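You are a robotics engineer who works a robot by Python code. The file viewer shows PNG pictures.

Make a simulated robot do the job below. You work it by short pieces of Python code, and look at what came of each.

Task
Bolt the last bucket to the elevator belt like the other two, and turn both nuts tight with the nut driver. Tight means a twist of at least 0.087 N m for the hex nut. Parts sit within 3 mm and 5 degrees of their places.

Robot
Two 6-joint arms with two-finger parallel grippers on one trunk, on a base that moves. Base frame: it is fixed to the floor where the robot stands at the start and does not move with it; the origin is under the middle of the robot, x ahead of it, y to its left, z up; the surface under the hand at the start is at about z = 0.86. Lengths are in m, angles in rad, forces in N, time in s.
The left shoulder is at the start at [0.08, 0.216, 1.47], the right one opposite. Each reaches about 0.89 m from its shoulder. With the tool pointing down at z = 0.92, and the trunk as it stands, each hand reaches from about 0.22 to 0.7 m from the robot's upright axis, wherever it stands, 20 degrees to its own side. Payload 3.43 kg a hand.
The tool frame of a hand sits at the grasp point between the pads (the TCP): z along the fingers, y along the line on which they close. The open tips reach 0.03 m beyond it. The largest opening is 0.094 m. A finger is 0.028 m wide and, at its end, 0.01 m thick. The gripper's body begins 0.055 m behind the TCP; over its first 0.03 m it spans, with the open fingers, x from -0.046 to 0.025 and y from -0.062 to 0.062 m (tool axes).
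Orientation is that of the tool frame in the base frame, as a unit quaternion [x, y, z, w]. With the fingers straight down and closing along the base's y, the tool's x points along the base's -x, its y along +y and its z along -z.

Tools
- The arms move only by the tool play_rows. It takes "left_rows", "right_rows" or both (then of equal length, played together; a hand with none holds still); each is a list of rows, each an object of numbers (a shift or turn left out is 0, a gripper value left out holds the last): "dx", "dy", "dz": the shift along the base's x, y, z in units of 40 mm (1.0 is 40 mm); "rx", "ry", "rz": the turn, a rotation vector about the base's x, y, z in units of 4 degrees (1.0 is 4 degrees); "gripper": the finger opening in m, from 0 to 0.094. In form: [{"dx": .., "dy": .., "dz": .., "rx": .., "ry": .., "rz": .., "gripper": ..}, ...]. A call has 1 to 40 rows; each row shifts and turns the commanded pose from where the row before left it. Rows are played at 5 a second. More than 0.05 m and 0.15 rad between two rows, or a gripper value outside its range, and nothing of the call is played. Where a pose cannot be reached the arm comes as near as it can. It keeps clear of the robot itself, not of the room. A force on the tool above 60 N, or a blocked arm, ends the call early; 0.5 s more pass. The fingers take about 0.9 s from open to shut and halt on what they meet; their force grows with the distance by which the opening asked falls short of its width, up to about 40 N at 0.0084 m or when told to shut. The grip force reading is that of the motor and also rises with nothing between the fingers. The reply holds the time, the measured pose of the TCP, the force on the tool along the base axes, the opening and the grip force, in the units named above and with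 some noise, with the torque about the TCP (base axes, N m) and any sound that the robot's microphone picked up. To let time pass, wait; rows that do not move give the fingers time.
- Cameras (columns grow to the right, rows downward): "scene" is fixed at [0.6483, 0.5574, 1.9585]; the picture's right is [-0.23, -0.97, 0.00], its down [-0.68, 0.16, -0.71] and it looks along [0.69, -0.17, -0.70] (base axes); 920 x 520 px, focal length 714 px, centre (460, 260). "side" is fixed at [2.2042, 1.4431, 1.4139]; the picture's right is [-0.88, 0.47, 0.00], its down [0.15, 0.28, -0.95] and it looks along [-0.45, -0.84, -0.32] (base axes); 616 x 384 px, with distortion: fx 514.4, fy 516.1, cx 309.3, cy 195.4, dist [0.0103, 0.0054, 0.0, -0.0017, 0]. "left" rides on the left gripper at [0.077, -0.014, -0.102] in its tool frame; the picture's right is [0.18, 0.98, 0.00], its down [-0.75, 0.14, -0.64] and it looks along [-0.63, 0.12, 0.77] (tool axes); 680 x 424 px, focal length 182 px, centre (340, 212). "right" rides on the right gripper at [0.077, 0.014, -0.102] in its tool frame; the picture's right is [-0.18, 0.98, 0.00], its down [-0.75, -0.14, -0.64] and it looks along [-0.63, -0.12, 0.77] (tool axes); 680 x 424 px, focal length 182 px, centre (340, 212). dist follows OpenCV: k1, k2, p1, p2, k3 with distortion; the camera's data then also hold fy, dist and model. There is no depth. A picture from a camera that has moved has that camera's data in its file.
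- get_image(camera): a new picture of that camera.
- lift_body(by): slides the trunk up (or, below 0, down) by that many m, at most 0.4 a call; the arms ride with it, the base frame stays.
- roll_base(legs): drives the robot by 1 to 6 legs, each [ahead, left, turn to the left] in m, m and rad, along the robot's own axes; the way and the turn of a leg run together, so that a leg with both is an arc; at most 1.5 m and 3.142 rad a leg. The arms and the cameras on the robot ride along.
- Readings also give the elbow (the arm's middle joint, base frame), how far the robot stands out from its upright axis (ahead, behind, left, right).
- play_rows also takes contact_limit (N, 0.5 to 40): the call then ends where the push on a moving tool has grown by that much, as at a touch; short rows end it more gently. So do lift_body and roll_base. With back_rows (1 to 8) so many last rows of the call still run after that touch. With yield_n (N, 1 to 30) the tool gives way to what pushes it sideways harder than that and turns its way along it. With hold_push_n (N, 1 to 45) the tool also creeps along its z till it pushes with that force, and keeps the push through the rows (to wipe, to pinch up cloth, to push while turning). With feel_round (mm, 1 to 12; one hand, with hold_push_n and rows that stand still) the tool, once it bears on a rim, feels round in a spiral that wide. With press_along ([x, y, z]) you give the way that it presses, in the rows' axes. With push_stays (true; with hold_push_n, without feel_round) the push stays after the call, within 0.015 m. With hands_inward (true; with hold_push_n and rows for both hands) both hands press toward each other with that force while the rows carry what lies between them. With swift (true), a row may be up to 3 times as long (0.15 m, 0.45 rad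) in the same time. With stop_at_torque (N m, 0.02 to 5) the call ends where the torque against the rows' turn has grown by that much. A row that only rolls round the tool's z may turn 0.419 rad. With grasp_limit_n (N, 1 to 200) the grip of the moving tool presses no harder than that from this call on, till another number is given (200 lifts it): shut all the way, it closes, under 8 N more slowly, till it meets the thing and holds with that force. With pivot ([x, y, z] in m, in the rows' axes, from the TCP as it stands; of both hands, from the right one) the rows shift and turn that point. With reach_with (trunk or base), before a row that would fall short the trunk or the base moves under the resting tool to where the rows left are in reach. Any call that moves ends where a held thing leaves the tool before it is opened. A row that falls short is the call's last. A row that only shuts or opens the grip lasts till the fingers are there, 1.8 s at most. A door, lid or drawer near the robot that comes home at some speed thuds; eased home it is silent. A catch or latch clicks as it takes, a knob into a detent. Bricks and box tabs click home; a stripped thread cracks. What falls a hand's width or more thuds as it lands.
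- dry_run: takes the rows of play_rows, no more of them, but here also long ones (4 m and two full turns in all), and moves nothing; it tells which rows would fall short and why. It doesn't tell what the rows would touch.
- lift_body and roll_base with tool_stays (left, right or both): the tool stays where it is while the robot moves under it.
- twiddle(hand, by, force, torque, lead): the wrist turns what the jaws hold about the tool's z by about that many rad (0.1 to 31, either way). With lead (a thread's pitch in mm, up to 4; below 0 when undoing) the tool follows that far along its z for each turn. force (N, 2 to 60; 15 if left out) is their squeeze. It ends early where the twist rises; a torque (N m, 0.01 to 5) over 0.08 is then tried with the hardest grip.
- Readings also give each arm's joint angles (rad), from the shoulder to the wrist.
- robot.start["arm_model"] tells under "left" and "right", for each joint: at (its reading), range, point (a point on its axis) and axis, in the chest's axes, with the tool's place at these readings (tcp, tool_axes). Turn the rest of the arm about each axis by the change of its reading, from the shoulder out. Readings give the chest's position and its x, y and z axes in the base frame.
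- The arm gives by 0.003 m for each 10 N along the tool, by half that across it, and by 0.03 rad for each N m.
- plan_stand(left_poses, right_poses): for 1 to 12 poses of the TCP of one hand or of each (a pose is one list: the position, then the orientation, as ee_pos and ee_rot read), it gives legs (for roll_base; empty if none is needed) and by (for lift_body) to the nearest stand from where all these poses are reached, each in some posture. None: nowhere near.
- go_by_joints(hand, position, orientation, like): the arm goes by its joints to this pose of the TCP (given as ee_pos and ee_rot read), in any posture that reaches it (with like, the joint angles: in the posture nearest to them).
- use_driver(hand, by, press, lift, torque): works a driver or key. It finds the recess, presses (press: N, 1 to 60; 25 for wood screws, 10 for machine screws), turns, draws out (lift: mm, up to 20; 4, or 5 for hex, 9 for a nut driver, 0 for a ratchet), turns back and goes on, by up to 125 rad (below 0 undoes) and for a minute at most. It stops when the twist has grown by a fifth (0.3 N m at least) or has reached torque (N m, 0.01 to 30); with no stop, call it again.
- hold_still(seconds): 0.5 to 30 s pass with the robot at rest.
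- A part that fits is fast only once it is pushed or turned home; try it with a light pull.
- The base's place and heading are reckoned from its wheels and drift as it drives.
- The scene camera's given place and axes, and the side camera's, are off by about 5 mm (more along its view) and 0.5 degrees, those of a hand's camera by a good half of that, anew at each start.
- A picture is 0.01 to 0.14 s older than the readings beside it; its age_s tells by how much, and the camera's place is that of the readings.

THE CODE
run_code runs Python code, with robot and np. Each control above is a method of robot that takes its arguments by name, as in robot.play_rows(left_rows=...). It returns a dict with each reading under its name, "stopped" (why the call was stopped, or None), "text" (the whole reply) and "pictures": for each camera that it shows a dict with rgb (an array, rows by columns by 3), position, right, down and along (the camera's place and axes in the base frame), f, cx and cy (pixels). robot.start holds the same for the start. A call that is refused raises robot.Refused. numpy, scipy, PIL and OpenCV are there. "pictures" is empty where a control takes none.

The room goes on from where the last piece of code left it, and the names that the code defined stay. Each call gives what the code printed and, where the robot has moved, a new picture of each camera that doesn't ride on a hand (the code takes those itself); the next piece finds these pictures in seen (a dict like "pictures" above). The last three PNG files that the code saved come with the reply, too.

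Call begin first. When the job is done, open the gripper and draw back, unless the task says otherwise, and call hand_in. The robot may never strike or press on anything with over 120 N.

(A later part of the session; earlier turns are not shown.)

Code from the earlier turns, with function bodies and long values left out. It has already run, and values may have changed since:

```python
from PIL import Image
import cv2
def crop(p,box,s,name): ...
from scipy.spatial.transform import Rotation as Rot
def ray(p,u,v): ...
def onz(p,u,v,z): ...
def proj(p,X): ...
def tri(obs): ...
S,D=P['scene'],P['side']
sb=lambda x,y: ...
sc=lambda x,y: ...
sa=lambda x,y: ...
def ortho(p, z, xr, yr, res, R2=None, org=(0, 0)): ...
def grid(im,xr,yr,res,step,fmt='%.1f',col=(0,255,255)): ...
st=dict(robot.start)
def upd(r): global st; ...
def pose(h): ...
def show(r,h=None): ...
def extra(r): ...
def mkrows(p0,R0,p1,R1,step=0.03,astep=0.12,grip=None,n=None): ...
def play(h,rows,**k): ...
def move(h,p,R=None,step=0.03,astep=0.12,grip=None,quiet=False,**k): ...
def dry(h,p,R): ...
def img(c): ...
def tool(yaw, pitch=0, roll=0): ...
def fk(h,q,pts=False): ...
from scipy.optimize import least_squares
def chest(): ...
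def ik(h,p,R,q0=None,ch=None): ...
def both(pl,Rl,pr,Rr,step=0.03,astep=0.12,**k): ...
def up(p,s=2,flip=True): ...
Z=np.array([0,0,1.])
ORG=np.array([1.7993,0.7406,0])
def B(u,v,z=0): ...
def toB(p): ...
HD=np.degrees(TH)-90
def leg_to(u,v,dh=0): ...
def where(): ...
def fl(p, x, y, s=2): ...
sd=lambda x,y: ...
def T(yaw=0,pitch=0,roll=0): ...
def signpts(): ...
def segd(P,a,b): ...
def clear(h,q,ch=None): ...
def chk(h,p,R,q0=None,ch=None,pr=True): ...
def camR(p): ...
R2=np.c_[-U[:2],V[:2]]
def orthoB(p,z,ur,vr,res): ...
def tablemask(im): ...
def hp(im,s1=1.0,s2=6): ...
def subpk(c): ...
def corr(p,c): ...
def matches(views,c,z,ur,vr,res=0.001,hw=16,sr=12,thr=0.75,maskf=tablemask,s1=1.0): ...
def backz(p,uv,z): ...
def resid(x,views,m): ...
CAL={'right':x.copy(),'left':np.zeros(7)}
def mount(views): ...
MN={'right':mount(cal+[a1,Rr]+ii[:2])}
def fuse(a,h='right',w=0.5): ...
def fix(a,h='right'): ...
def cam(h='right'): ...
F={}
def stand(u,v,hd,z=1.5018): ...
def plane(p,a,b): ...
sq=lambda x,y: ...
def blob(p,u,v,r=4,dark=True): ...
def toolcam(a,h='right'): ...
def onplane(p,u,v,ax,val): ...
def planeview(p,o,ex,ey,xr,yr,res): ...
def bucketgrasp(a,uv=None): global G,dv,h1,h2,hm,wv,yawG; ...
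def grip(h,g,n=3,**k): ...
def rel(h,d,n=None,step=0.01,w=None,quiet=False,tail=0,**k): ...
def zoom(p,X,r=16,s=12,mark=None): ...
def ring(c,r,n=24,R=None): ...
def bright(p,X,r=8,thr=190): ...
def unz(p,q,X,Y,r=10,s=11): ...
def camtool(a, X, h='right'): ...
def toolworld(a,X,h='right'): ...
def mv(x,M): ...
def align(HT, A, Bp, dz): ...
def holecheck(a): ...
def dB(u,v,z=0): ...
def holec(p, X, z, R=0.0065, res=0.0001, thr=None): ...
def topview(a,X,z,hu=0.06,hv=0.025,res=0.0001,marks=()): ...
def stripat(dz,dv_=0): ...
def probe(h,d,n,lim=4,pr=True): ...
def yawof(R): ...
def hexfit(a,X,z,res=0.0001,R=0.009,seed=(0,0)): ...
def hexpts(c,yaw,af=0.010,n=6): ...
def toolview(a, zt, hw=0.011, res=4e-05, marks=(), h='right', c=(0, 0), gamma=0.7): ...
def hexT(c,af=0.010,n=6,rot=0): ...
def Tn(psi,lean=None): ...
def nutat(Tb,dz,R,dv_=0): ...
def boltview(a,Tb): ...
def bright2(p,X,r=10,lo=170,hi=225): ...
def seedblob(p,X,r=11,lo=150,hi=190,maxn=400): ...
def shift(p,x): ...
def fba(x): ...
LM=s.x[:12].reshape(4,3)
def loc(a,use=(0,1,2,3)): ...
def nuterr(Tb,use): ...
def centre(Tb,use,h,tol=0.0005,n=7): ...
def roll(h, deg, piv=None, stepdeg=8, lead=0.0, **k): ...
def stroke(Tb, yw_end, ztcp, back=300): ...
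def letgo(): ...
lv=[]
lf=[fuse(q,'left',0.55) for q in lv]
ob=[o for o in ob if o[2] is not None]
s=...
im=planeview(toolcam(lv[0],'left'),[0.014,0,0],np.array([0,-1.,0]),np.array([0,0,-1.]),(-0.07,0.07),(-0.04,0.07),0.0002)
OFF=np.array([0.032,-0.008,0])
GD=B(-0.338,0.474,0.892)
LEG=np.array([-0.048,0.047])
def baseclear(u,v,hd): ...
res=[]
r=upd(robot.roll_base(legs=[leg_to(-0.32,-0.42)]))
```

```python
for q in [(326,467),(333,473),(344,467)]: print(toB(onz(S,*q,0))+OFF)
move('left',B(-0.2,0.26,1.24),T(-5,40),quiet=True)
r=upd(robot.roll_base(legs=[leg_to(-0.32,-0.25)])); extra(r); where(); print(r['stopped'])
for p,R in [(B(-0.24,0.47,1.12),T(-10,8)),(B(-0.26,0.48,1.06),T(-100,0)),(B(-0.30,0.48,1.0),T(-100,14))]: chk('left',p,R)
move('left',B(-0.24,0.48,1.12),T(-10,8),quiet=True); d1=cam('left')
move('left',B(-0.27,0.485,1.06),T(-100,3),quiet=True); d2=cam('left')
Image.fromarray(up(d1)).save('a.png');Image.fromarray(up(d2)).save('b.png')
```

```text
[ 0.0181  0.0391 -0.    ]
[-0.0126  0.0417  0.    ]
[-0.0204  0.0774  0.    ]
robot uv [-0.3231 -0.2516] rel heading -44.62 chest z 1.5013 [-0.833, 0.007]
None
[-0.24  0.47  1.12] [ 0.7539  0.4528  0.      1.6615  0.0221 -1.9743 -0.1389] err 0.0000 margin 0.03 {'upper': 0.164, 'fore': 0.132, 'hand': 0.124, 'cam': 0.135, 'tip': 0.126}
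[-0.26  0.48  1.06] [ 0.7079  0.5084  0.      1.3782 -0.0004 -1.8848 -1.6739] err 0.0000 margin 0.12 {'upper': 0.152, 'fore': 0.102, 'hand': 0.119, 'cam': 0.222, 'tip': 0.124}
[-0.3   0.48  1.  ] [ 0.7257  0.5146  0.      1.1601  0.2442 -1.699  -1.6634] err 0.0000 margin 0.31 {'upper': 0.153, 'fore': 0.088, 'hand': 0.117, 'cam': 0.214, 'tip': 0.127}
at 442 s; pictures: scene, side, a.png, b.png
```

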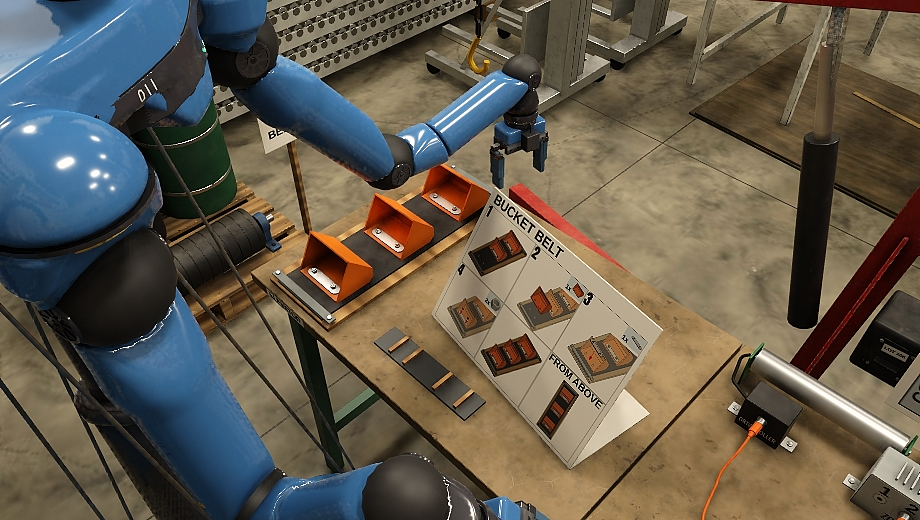

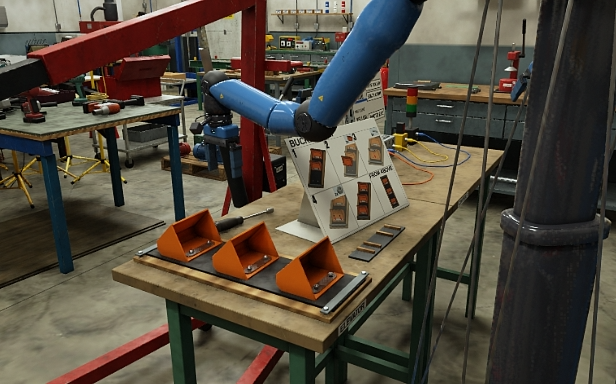

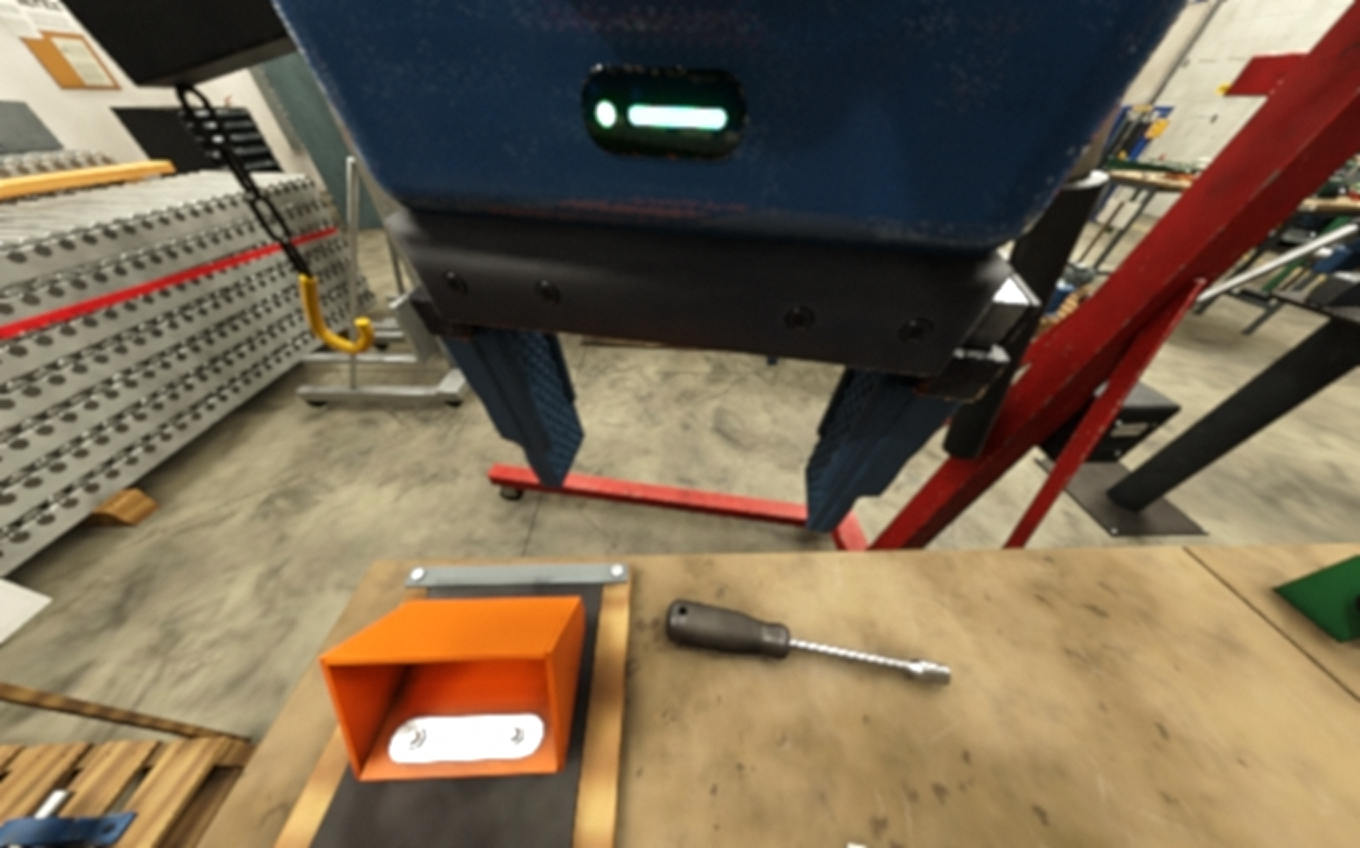

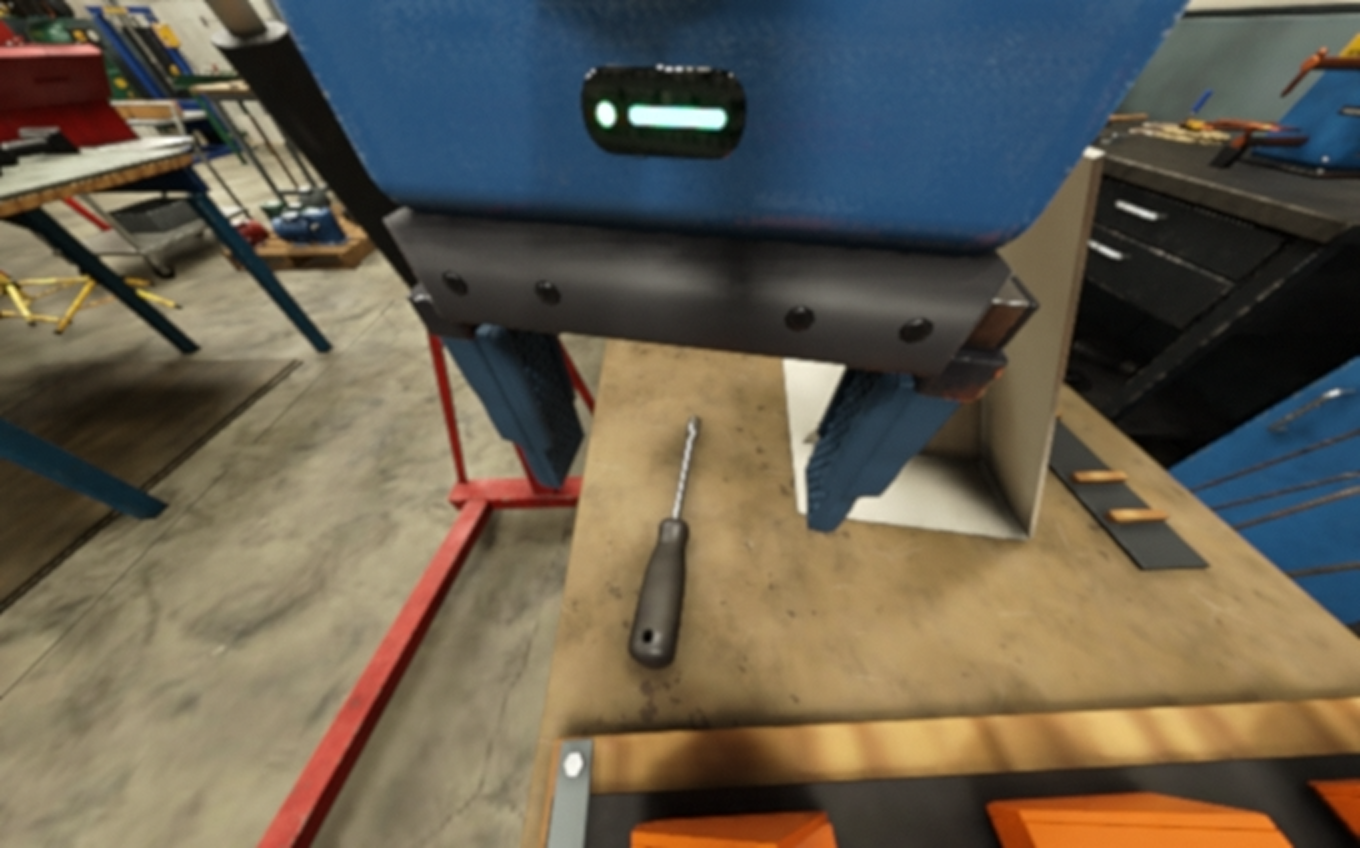

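```python
move('left',B(-0.31,0.50,0.99),T(0,0),quiet=True); d3=cam('left')
move('left',B(-0.31,0.485,0.97),T(-100,5),quiet=True); d4=cam('left')
Image.fromarray(np.vstack([grid(orthoB(q,0.876,(-0.53,-0.18),(0.43,0.56),0.0003),(0.18,0.53),(0.43,0.56),0.0003,0.01,'%.2f') for q in (d1,d3,d4)])).save('a.png')
for n,o in dict(hole=[fl(d1,682,611),fl(d2,647,636)],tip=[fl(d1,949,675),fl(d2,695,418)],collar=[fl(d1,790,643),fl(d2,675,519)],clamp=[fl(d1,618,571),fl(d2,573,763)]).items():
    X,e=tri(o); F[n]=X; print(n,toB(X),e)
print('sign corner',toB(onz(*fl(d2,1096,148),1.128)))
```

```text
hole [-0.2463  0.507   0.8897] [0.0007, 0.0007]
tip [-0.4648  0.4697  0.8654] [0.0003, 0.0003]
collar [-0.3376  0.4897  0.8729] [0.0012, 0.0012]
clamp [-0.1869  0.5445  0.8807] [0.0003, 0.0003]
sign corner [-0.3418  0.345   1.128 ]
at 449 s; pictures: scene, side, a.png
```

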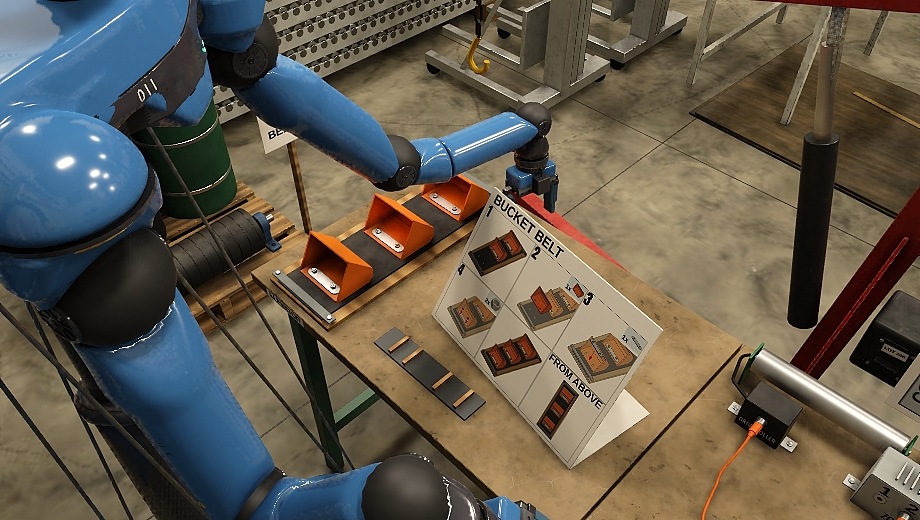

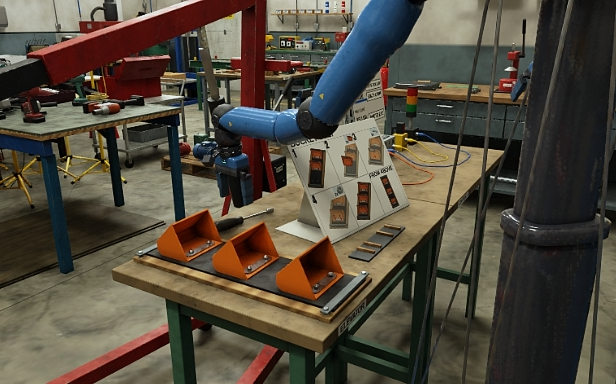

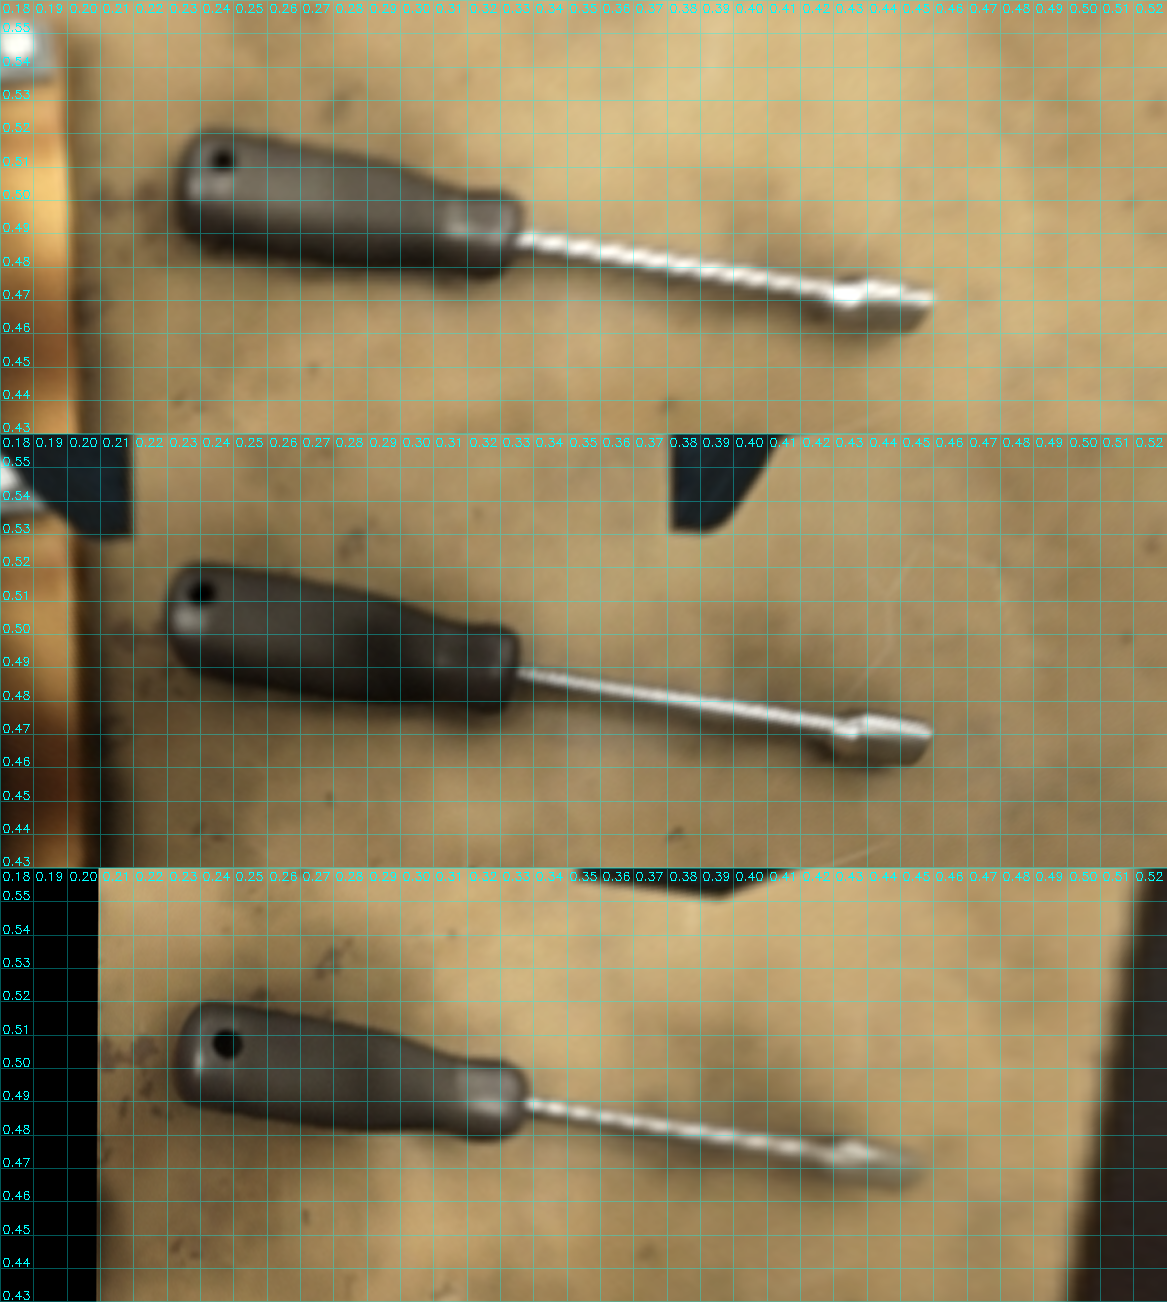

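```python
OFF=np.array([0.049,0.012,0])
DR=B(-0.233,0.5055,0.877); DT=B(-0.461,0.470,0.869); da=(DT-DR)/np.linalg.norm(DT-DR)
HOME=dict(DR=toB(DR),DT=toB(DT),clamp=toB(F['clamp']),d1=d1,d3=d3,d4=d4)
gp=DR+0.090*da; RL=T(-98.9,12); GL=gp-RL.apply([0,0,0.0205]); print(toB(gp),toB(GL))
zl=RL.apply([0,0,1])
for s_ in (0.06,0.03,0): chk('left',GL-zl*s_,RL)
dry('left',GL,RL)
move('left',GL-zl*0.035,RL,grip=0.045,step=0.012,quiet=True)
a=cam('left'); print(camtool(a,np.array([DR,gp,DT]),'left'))
def ovl(a,pts,s=3,box=None,col=(0,255,0)):
    im=cv2.resize(a['rgb'],None,fx=s,fy=s,interpolation=cv2.INTER_CUBIC).copy()
    for q in proj(a,pts): cv2.circle(im,(int(q[0]*s),int(q[1]*s)),1,col,-1)
    im=im[::-1,::-1]
    return np.ascontiguousarray(im if box is None else im[box[1]*s:box[3]*s,box[0]*s:box[2]*s])
Image.fromarray(ovl(a,DR+np.outer(np.arange(0,0.231,0.005),da),4,(230,150,450,424))).save('a.png')
```

```text
[-0.3219  0.4917  0.8739] [-0.3177  0.4923  0.8939]
[-0.3053  0.4943  0.9526] [ 0.7079  0.5909  0.      0.884   0.2093 -1.4942 -1.6724] err 0.0000 margin 0.51 {'upper': 0.148, 'fore': 0.056, 'hand': 0.105, 'cam': 0.199, 'tip': 0.135}
[-0.3115  0.4933  0.9233] [ 0.6965  0.6281  0.      0.7226  0.2132 -1.3705 -1.6876] err 0.0000 margin 0.64 {'upper': 0.143, 'fore': 0.046, 'hand': 0.105, 'cam': 0.2, 'tip': 0.146}
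[-0.3177  0.4923  0.8939] [ 0.685   0.7172  0.      0.4545  0.2251 -1.1934 -1.717 ] err 0.0000 margin 0.42 {'upper': 0.138, 'fore': 0.042, 'hand': 0.106, 'cam': 0.204, 'tip': 0.158}
every row is in reach
[[ 0.0881 -0.0007  0.0336]
 [ 0.0008 -0.0012  0.0556]
 [-0.1359 -0.0019  0.0899]]
at 450 s; pictures: scene, side, a.png
```

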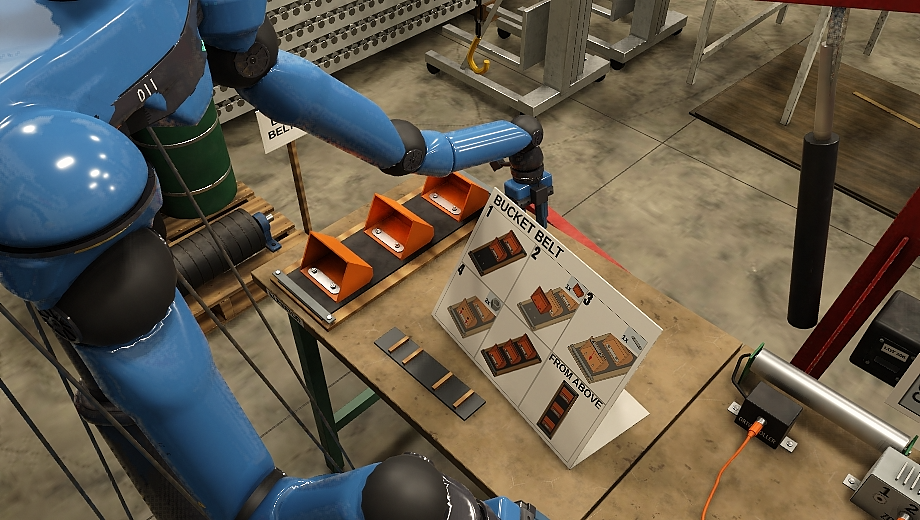

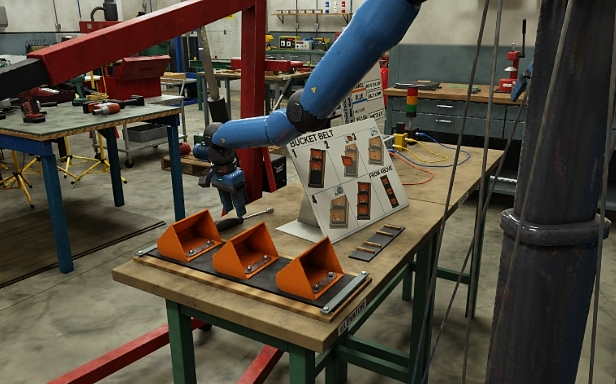

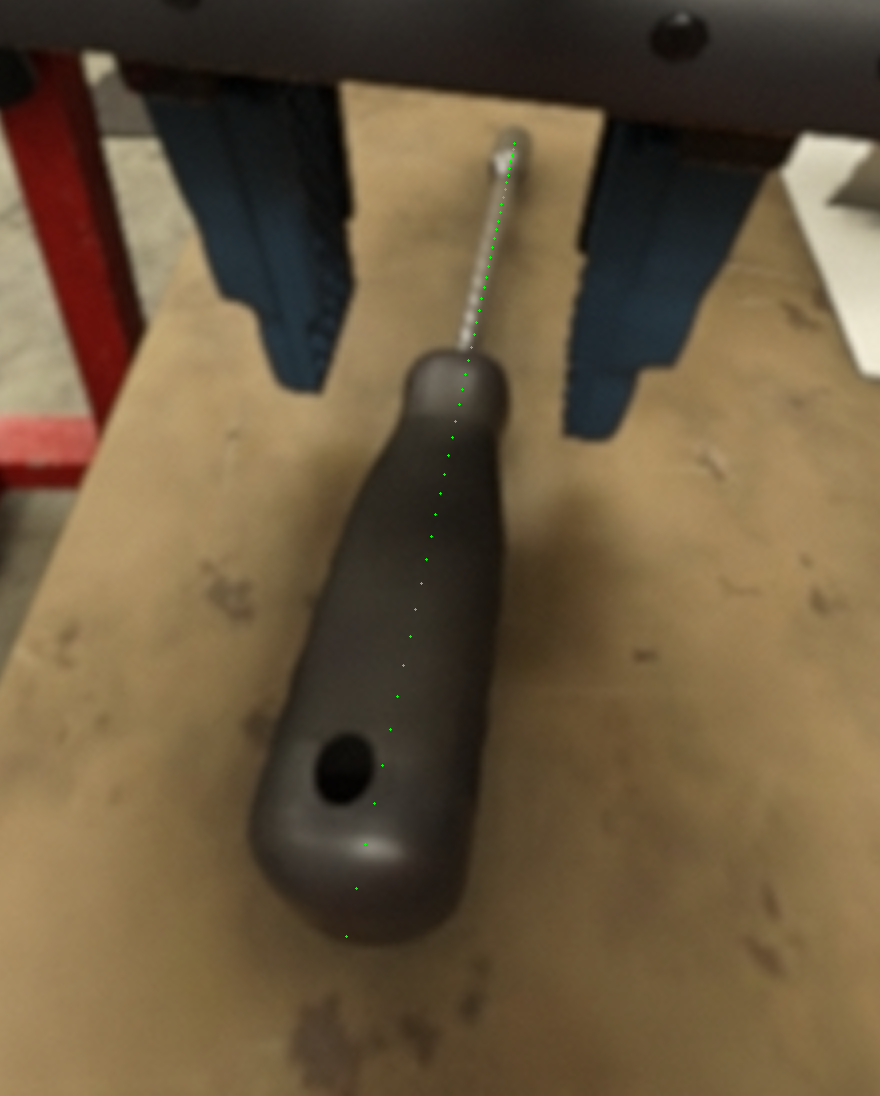

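```python
r=move('left',GL,RL,step=0.004,contact_limit=3)
print(toB(pose('left')[0]),clear('left',st['left_joint angles'])['fore'])
grip('left',0.034,1); grip('left',0.0,grasp_limit_n=200)
e0=cam('left'); HOME['grasp']=(toB(pose('left')[0]),pose('left')[1])
rel('left',[0,0,0.04],step=0.006,tail=3); e1=cam('left')
Image.fromarray(np.hstack([up(q,4)[600:1696,950:1750] for q in (e0,e1)])).save('a.png')
```

```text
t 452.7 stopped None
  left [1.7877 0.1559 0.8949] [ 0.975  0.198 -0.103  0.023] F [0.4, -0.2, -0.9] T [0.02, -0.04, -0.01] op 0.0451 gf 0.0 q [0.688, 0.709, 0.0, 0.469, 0.227, -1.194, -1.716]
  >> left joints allow a turn about the tool's z of: [1.222, -4.712]
[-0.3163  0.4919  0.8949] 0.041886140800665494
t 453.5 stopped None
  left [1.7878 0.1557 0.8947] [ 0.976  0.193 -0.103  0.022] F [0.5, -0.8, -0.3] T [0.0, 0.02, 0.02] op 0.0341 gf 0.2 q [0.688, 0.716, 0.0, 0.454, 0.227, -1.189, -1.726]
  >> left joints allow a turn about the tool's z of: [1.222, -4.712]
t 455.3 stopped None
  left [1.7877 0.1556 0.8946] [ 0.976  0.193 -0.103  0.022] F [0.4, 0.3, 0.0] T [0.02, -0.02, 0.02] op 0.0265 gf 39.7 q [0.686, 0.716, 0.0, 0.456, 0.227, -1.19, -1.724]
  >> left joints allow a turn about the tool's z of: [1.222, -4.712]
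t 457.4 stopped None
  left [1.7892 0.1552 0.9344] [ 0.976  0.193 -0.103  0.022] F [0.6, 0.7, -1.0] T [0.06, -0.03, 0.01] op 0.0265 gf 39.5 q [0.688, 0.611, 0.0, 0.787, 0.211, -1.412, -1.674]
  >> left joints allow a turn about the tool's z of: [1.222, -4.538]
at 457 s; pictures: scene, side, a.png
```

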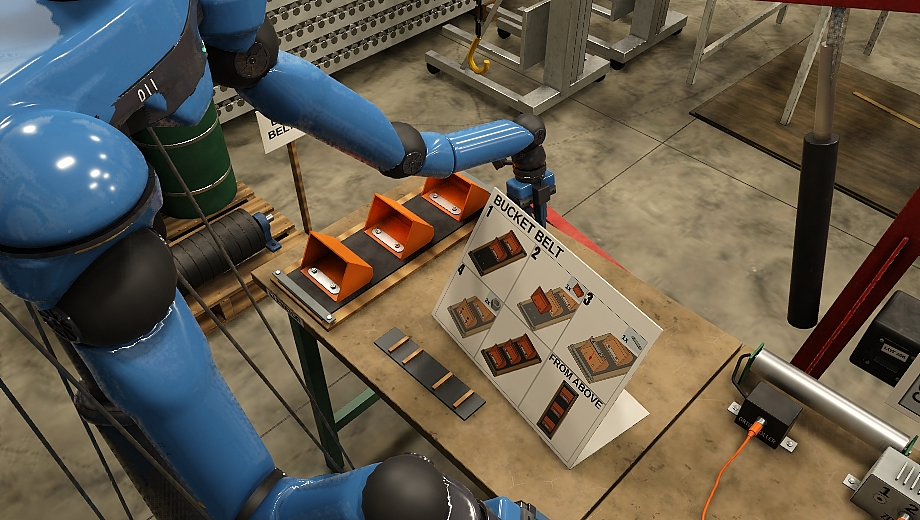

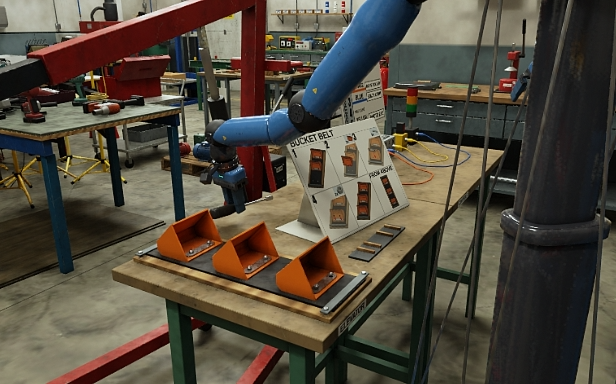

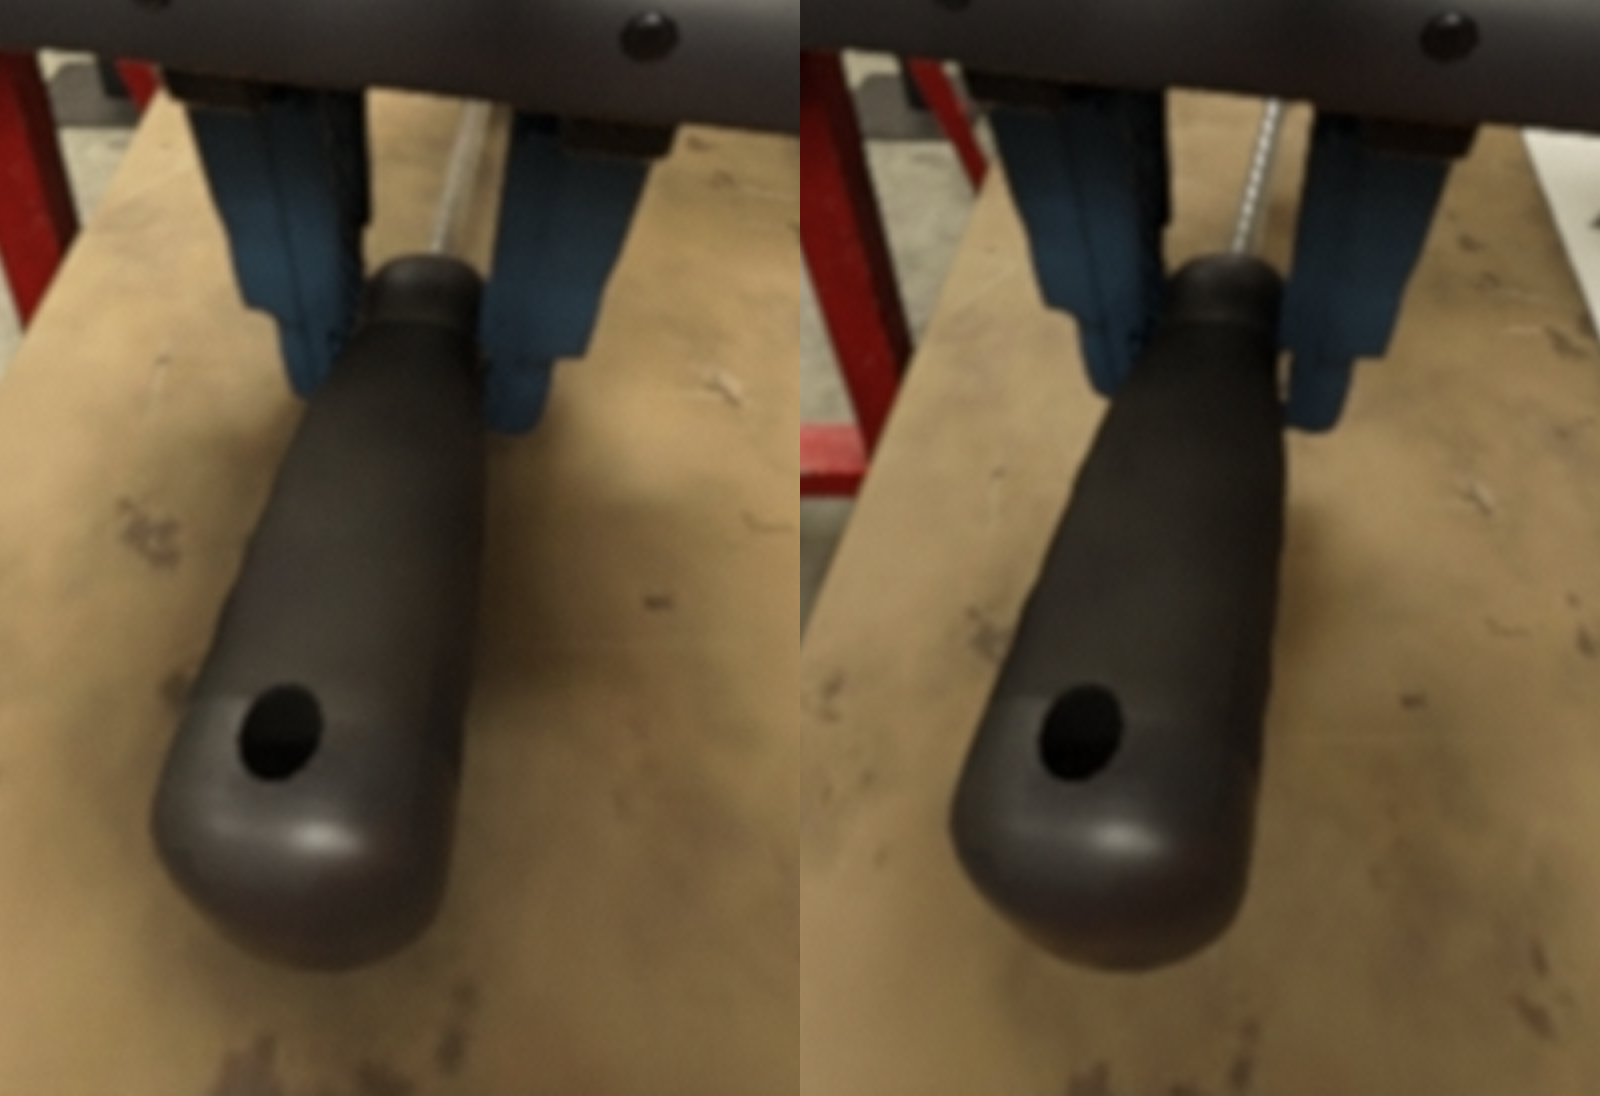

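```python
DL=camtool(e0,np.array([DR,DT]),'left'); print(DL)
p=pose('left')[0]
move('left',np.r_[p[:2],1.05],None,step=0.015,quiet=True)
move('left',B(-0.2,0.47,1.09),T(-20,14),step=0.015,astep=0.08,quiet=True)
r=upd(robot.roll_base(legs=[leg_to(-0.32,-0.46)])); extra(r); where(); print(r['stopped'])
r=upd(robot.roll_base(legs=[leg_to(-0.09,-0.455)])); extra(r); where(); print(r['stopped'])
print(toB(pose('left')[0]))
move('left',B(0.0,0.2,1.09),T(-20,16),step=0.015,quiet=True)
r=upd(robot.roll_base(legs=[[0,0,float(np.radians(HD+5)-st['robot x, y, heading'][2])]],tool_stays='left')); extra(r); where(); show(r)
e2=cam('left'); Image.fromarray(up(e2)).save('a.png')
```

```text
[[ 0.0866  0.0001 -0.0007]
 [-0.1374  0.0015  0.0553]]
robot uv [-0.3173 -0.4639] rel heading -44.62 chest z 1.5021 [-0.833, 0.007]
None
robot uv [-0.0867 -0.4571] rel heading -44.45 chest z 1.5012 [-0.833, 0.007]
None
[0.0363 0.2615 1.0913]
robot uv [-0.0876 -0.4595] rel heading 5.23 chest z 1.5015 [-0.833, 0.007]
t 477.1 stopped None
  left [1.9079 0.5708 1.0892] [ 0.626  0.768 -0.086  0.109] F [-0.4, 0.3, -1.3] T [0.02, 0.02, -0.02] op 0.0265 gf 40.1 q [-0.293, 0.63, 0.0, 1.23, 0.037, -1.585, -0.14]
  right [1.4868 0.4814 1.2204] [ 0.459  0.813 -0.176  0.312] F [-0.6, -0.8, -0.2] T [0.0, -0.01, -0.02] op 0.0934 gf 0.1 q [0.456, 0.103, 0.0, 2.377, 0.244, -1.773, -0.222]
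at 477 s; pictures: scene, side, a.png
```

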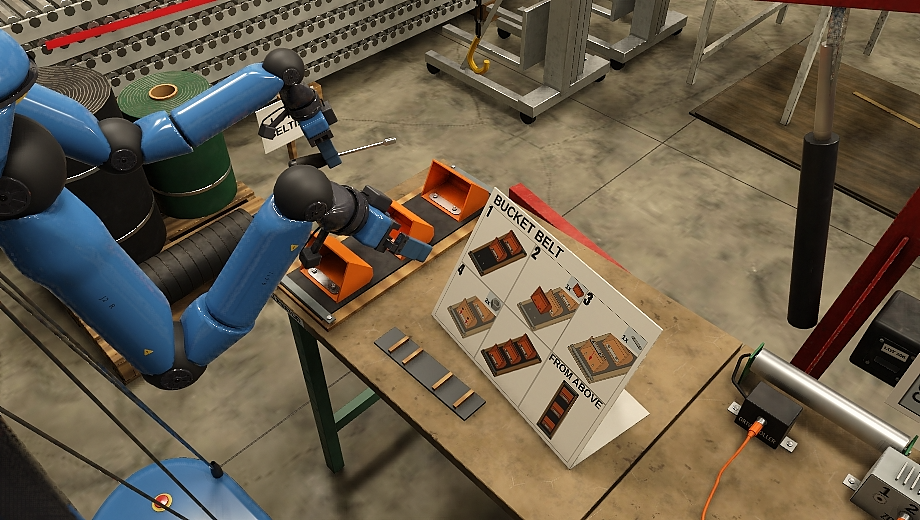

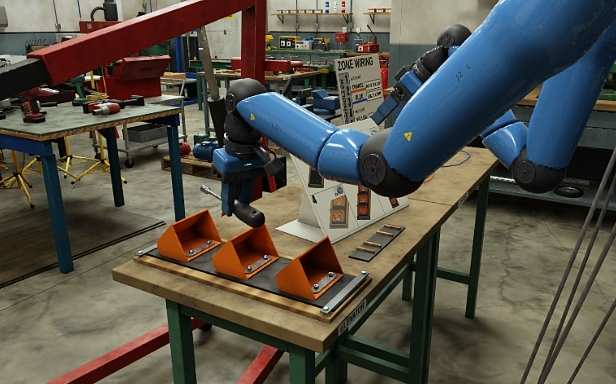

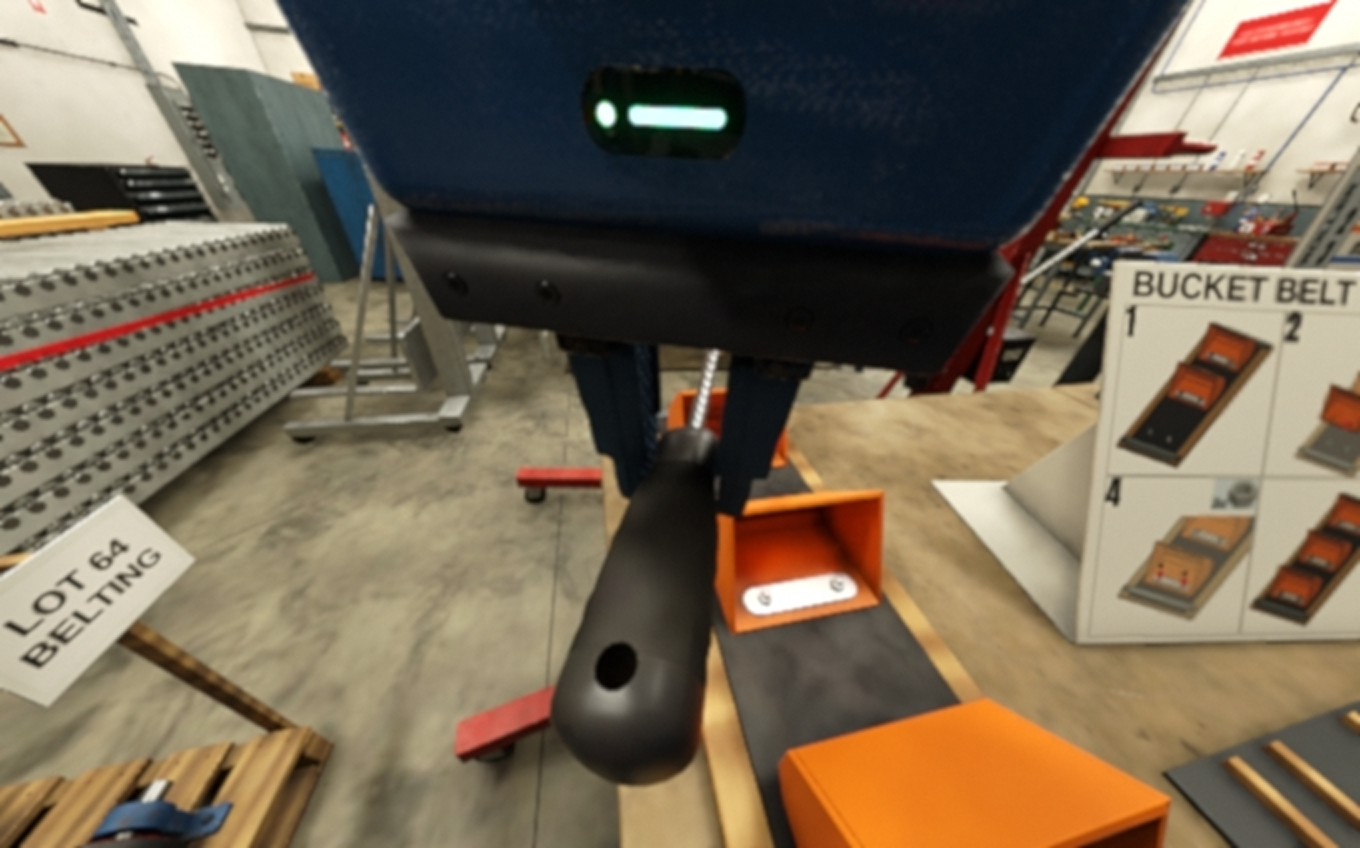

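```python
OFF=np.array([0.05,0.0,0])
dL=(DL[1]-DL[0])/np.linalg.norm(DL[1]-DL[0]); print(dL)
def leftR(yaw,incl=0):
    R=T(yaw,76,180); 
    return R
def leftpose(Pr,yaw):
    R=leftR(yaw); w=np.cross(R.apply(dL),-Z); R=Rot.from_rotvec(w)*R
    return Pr-R.apply(DL[0]),R
seeds=[[-0.5,0.3,0,1.2,s5,s6,s7] for s5 in(-1.5,0,1.5) for s6 in(-1,1) for s7 in(-2,2)]
for Pb in [(-0.27,0.05,1.13),(-0.25,0.10,1.14),(-0.22,0.04,1.14)]:
  Pr=B(*Pb)
  for yaw in (-30,-50,-70,-90):
    p,R=leftpose(Pr,yaw); sol={}
    for sd_ in seeds:
        q,e,mg=ik('left',p,R,sd_)
        if e<5e-4: sol[tuple(np.round(q,1))]=round(mg,2)
    print(Pb,yaw,[(tuple(map(float,k)),v) for k,v in sol.items()])
  for z in (0.0,0.09): chk('right',Pr+Z*(z-0.042),T(120))
```

```text
[-0.9702  0.006   0.2424]
(-0.27, 0.05, 1.13) -30 [((-0.9, 0.1, 0.0, 1.4, -1.0, -0.4, -2.1), 0.89), ((-0.9, 0.1, 0.0, 1.4, 2.2, 0.4, 1.0), 0.71)]
(-0.27, 0.05, 1.13) -50 [((-0.7, 0.1, 0.0, 1.4, 0.8, -0.3, 2.3), 0.69), ((-0.7, 0.1, 0.0, 1.4, -2.4, 0.3, -0.8), 0.51)]
(-0.27, 0.05, 1.13) -70 [((-0.6, 0.2, 0.0, 1.3, -1.9, 0.7, -1.4), 1.0), ((-0.6, 0.2, 0.0, 1.3, 1.3, -0.7, 1.7), 1.26)]
(-0.27, 0.05, 1.13) -90 [((-0.5, 0.4, 0.0, 1.0, -1.8, 1.2, -1.7), 0.85), ((-0.5, 0.4, 0.0, 1.0, 1.4, -1.2, 1.5), 0.85)]
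[-0.27   0.05   1.088] [ 0.0297  0.1832  0.      1.9142  0.0002 -2.0071 -2.0337] err 0.0222 margin 0.00 {'upper': 0.465, 'fore': 0.291, 'hand': 0.194, 'cam': 0.205, 'tip': 0.148}
[-0.27   0.05   1.178] [ 0.0297  0.1775  0.      2.1268  0.0003 -2.0071 -2.0336] err 0.0710 margin 0.00 {'upper': 0.467, 'fore': 0.348, 'hand': 0.229, 'cam': 0.252, 'tip': 0.17}
(-0.25, 0.1, 1.14) -30 [((-0.8, 0.2, 0.0, 1.4, -0.7, -0.3, -2.4), 0.62), ((-0.8, 0.2, 0.0, 1.4, 2.4, 0.3, 0.8), 0.45)]
(-0.25, 0.1, 1.14) -50 [((-0.6, 0.2, 0.0, 1.4, 1.0, -0.4, 2.1), 0.88), ((-0.6, 0.2, 0.0, 1.4, -2.2, 0.4, -1.0), 0.69)]
(-0.25, 0.1, 1.14) -70 [((-0.5, 0.3, 0.0, 1.2, -1.8, 0.8, -1.5), 1.03), ((-0.5, 0.3, 0.0, 1.2, 1.3, -0.8, 1.7), 1.14)]
(-0.25, 0.1, 1.14) -90 [((-0.4, 0.6, 0.0, 0.8, -1.7, 1.2, -1.7), 0.74), ((-0.4, 0.6, 0.0, 0.8, 1.4, -1.2, 1.4), 0.74)]
[-0.25   0.1    1.098] [-0.007   0.3433  0.      1.7286  0.0002 -2.0071 -1.997 ] err 0.0168 margin 0.00 {'upper': 0.431, 'fore': 0.256, 'hand': 0.163, 'cam': 0.168, 'tip': 0.121}
[-0.25   0.1    1.188] [-0.0069  0.3476  0.      1.9281  0.0003 -2.0071 -1.997 ] err 0.0660 margin 0.00 {'upper': 0.43, 'fore': 0.311, 'hand': 0.194, 'cam': 0.21, 'tip': 0.139}
(-0.22, 0.04, 1.14) -30 [((-0.9, -0.0, 0.0, 1.6, -0.8, -0.4, -2.4), 0.65), ((-0.9, -0.0, 0.0, 1.6, 2.4, 0.4, 0.8), 0.49)]
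(-0.22, 0.04, 1.14) -50 [((-0.6, -0.0, 0.0, 1.6, 0.9, -0.4, 2.2), 0.77), ((-0.6, -0.0, 0.0, 1.6, -2.3, 0.4, -0.9), 0.59)]
(-0.22, 0.04, 1.14) -70 [((-0.5, 0.1, 0.0, 1.5, -1.9, 0.9, -1.4), 0.97), ((-0.5, 0.1, 0.0, 1.5, 1.3, -0.9, 1.8), 1.11)]
(-0.22, 0.04, 1.14) -90 [((-0.4, 0.3, 0.0, 1.2, -1.8, 1.3, -1.6), 0.75), ((-0.4, 0.3, 0.0, 1.2, 1.3, -1.3, 1.6), 0.75)]
[-0.22   0.04   1.098] [-0.0949  0.1691  0.      1.9543  0.0002 -2.0071 -1.9091] err 0.0284 margin 0.00 {'upper': 0.472, 'fore': 0.318, 'hand': 0.221, 'cam': 0.226, 'tip': 0.176}
[-0.22   0.04   1.188] [-0.0948  0.1673  0.      2.1625  0.0003 -2.0071 -1.9091] err 0.0769 margin 0.00 {'upper': 0.472, 'fore': 0.372, 'hand': 0.255, 'cam': 0.271, 'tip': 0.199}
at 477 s; pictures: none, as the robot has not moved
```

```python
r=upd(robot.roll_base(legs=[[0,0,float(np.radians(HD-20)-st['robot x, y, heading'][2])]],tool_stays='left')); extra(r); where()
r=upd(robot.roll_base(legs=[leg_to(-0.06,-0.47)],tool_stays='left')); extra(r); where()
for z in (1.07,1.09,1.115):
    for b in (B(-0.071,0.082,z),B(-0.135,0.084,z)): chk('right',b,T(0))
dH=T(0,20).apply([0,0,1])
def leftpose(Pr,yaw,d):
    R=leftR(yaw); a_=R.apply(dL); w=np.cross(a_,d); R=Rot.from_rotvec(w/np.linalg.norm(w)*np.arctan2(np.linalg.norm(w),a_@d))*R
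    return Pr-R.apply(DL[0]),R
Pr=B(-0.25,0.04,1.135)
pL,RLh=leftpose(Pr,-75,dH); qL,e,mg=ik('left',pL,RLh,[-0.5,0.2,0,1.3,1.3,-0.8,1.7]); print('left',toB(pL),qL,e,mg)
def rightR(d,RLh):
    y=RLh.apply([0,1,0]); y=y-d*(y@d); y/=np.linalg.norm(y); x=np.cross(y,d)
    if x@RLh.apply([0,0,1])<0: x,y=-x,-y
    return Rot.from_matrix(np.c_[x,y,d])
RRh=rightR(dH,RLh)
for s_ in (-0.06,0.0,0.042): chk('right',Pr+dH*s_,RRh,[0,0.4,0,1.5,0,-1.7,-1.8])
def jpath(h,q1,n):
    cp,cR=chest(); q0=np.array(st[h+'_joint angles']); out=[]
    for t in np.linspace(0,1,n+1)[1:]:
        p,R=fk(h,q0+(q1-q0)*t); out.append((cR.apply(p)+cp,cR*R))
    return out
for p,R in jpath('left',qL,10): print(toB(p),'rear',toB(p+R.apply(DL[0])),'tip',toB(p+R.apply(DL[1])),'cam',toB(p+R.apply([0.09,0,-0.11])))
print(toB(pose('right')[0]))
```

```text
robot uv [-0.0877 -0.4592] rel heading -19.98 chest z 1.5012 [-0.833, 0.007]
robot uv [-0.0616 -0.4698] rel heading -19.92 chest z 1.5008 [-0.833, 0.007]
[-0.071  0.082  1.07 ] [-0.7271  0.7426  0.      0.9949 -0.0009 -1.7374  0.3805] err 0.0000 margin 0.27 {'upper': 0.499, 'fore': 0.347, 'hand': 0.275, 'cam': 0.376, 'tip': 0.248}
[-0.135  0.084  1.07 ] [-0.6219  0.6737  0.      1.121  -0.0009 -1.7945  0.2752] err 0.0000 margin 0.21 {'upper': 0.489, 'fore': 0.305, 'hand': 0.228, 'cam': 0.338, 'tip': 0.197}
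[-0.071  0.082  1.09 ] [-0.7272  0.7486  0.      1.0464 -0.0009 -1.795   0.3804] err 0.0000 margin 0.21 {'upper': 0.499, 'fore': 0.355, 'hand': 0.282, 'cam': 0.385, 'tip': 0.254}
[-0.135  0.084  1.09 ] [-0.622   0.683   0.      1.1673 -0.0009 -1.8501  0.2752] err 0.0000 margin 0.16 {'upper': 0.488, 'fore': 0.314, 'hand': 0.236, 'cam': 0.347, 'tip': 0.205}
[-0.071  0.082  1.115] [-0.7272  0.7615  0.      1.1013 -0.0009 -1.8628  0.3804] err 0.0000 margin 0.14 {'upper': 0.498, 'fore': 0.366, 'hand': 0.292, 'cam': 0.396, 'tip': 0.263}
[-0.135  0.084  1.115] [-0.622   0.6992  0.      1.2175 -0.0009 -1.9165  0.2751] err 0.0000 margin 0.09 {'upper': 0.487, 'fore': 0.326, 'hand': 0.247, 'cam': 0.358, 'tip': 0.215}
left [-0.2302  0.0644  1.0543] [-0.1002  0.0074  0.      1.5056  1.4302 -0.7944  1.2819] 3.490011314136356e-10 1.0600707743862956
[-0.25    0.0195  1.1914] [-0.4443  0.3808  0.      1.9922 -0.0382 -2.0071 -1.7581] err 0.0043 margin 0.00 {'upper': 0.516, 'fore': 0.42, 'hand': 0.294, 'cam': 0.332, 'tip': 0.231}
[-0.25   0.04   1.135] [-0.4395  0.3508  0.      1.8408 -0.0338 -1.8434 -1.7549] err 0.0000 margin 0.16 {'upper': 0.521, 'fore': 0.374, 'hand': 0.25, 'cam': 0.288, 'tip': 0.189}
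[-0.25    0.0544  1.0955] [-0.4365  0.3402  0.      1.7206 -0.0318 -1.7127 -1.7532] err 0.0000 margin 0.29 {'upper': 0.523, 'fore': 0.343, 'hand': 0.219, 'cam': 0.256, 'tip': 0.158}
[-0.0369  0.1919  1.0717] rear [-0.0176  0.1119  1.0448] tip [-0.0786  0.3338  1.0636] cam [0.0089 0.0796 1.1459]
[-0.076   0.1786  1.0596] rear [-0.0678  0.0966  1.0331] tip [-0.1081  0.3231  1.0529] cam [-0.0258  0.0653  1.1291]
[-0.1123  0.1627  1.0518] rear [-0.1157  0.0789  1.0303] tip [-0.1334  0.3089  1.0406] cam [-0.0593  0.0494  1.1192]
[-0.1447  0.1454  1.048 ] rear [-0.1591  0.0609  1.0361] tip [-0.155   0.2915  1.0259] cam [-0.09    0.0333  1.1162]
[-0.1724  0.1278  1.0475] rear [-0.1962  0.0446  1.0492] tip [-0.1737  0.2708  1.0089] cam [-0.1162  0.0187  1.1191]
[-0.1949  0.111   1.0493] rear [-0.2252  0.0321  1.0676] tip [-0.1904  0.2467  0.99  ] cam [-0.1366  0.0069  1.1265]
[-0.2118  0.0959  1.0522] rear [-0.2452  0.0249  1.0886] tip [-0.206   0.2191  0.9701] cam [-0.1502 -0.0007  1.1362]
[-0.2232  0.083   1.0548] rear [-0.2558  0.0239  1.109 ] tip [-0.2211  0.1881  0.9505] cam [-0.1566 -0.0035  1.1458]
[-0.2292  0.0726  1.056 ] rear [-0.2572  0.0293  1.1255] tip [-0.2358  0.1544  0.9327] cam [-0.1558 -0.0016  1.1524]
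[-0.2302  0.0644  1.0543] rear [-0.25   0.04   1.135] tip [-0.25   0.119  0.918] cam [-0.1484  0.0041  1.1537]
[-0.5639 -0.1351  1.2197]
at 483 s; pictures: scene, side
```

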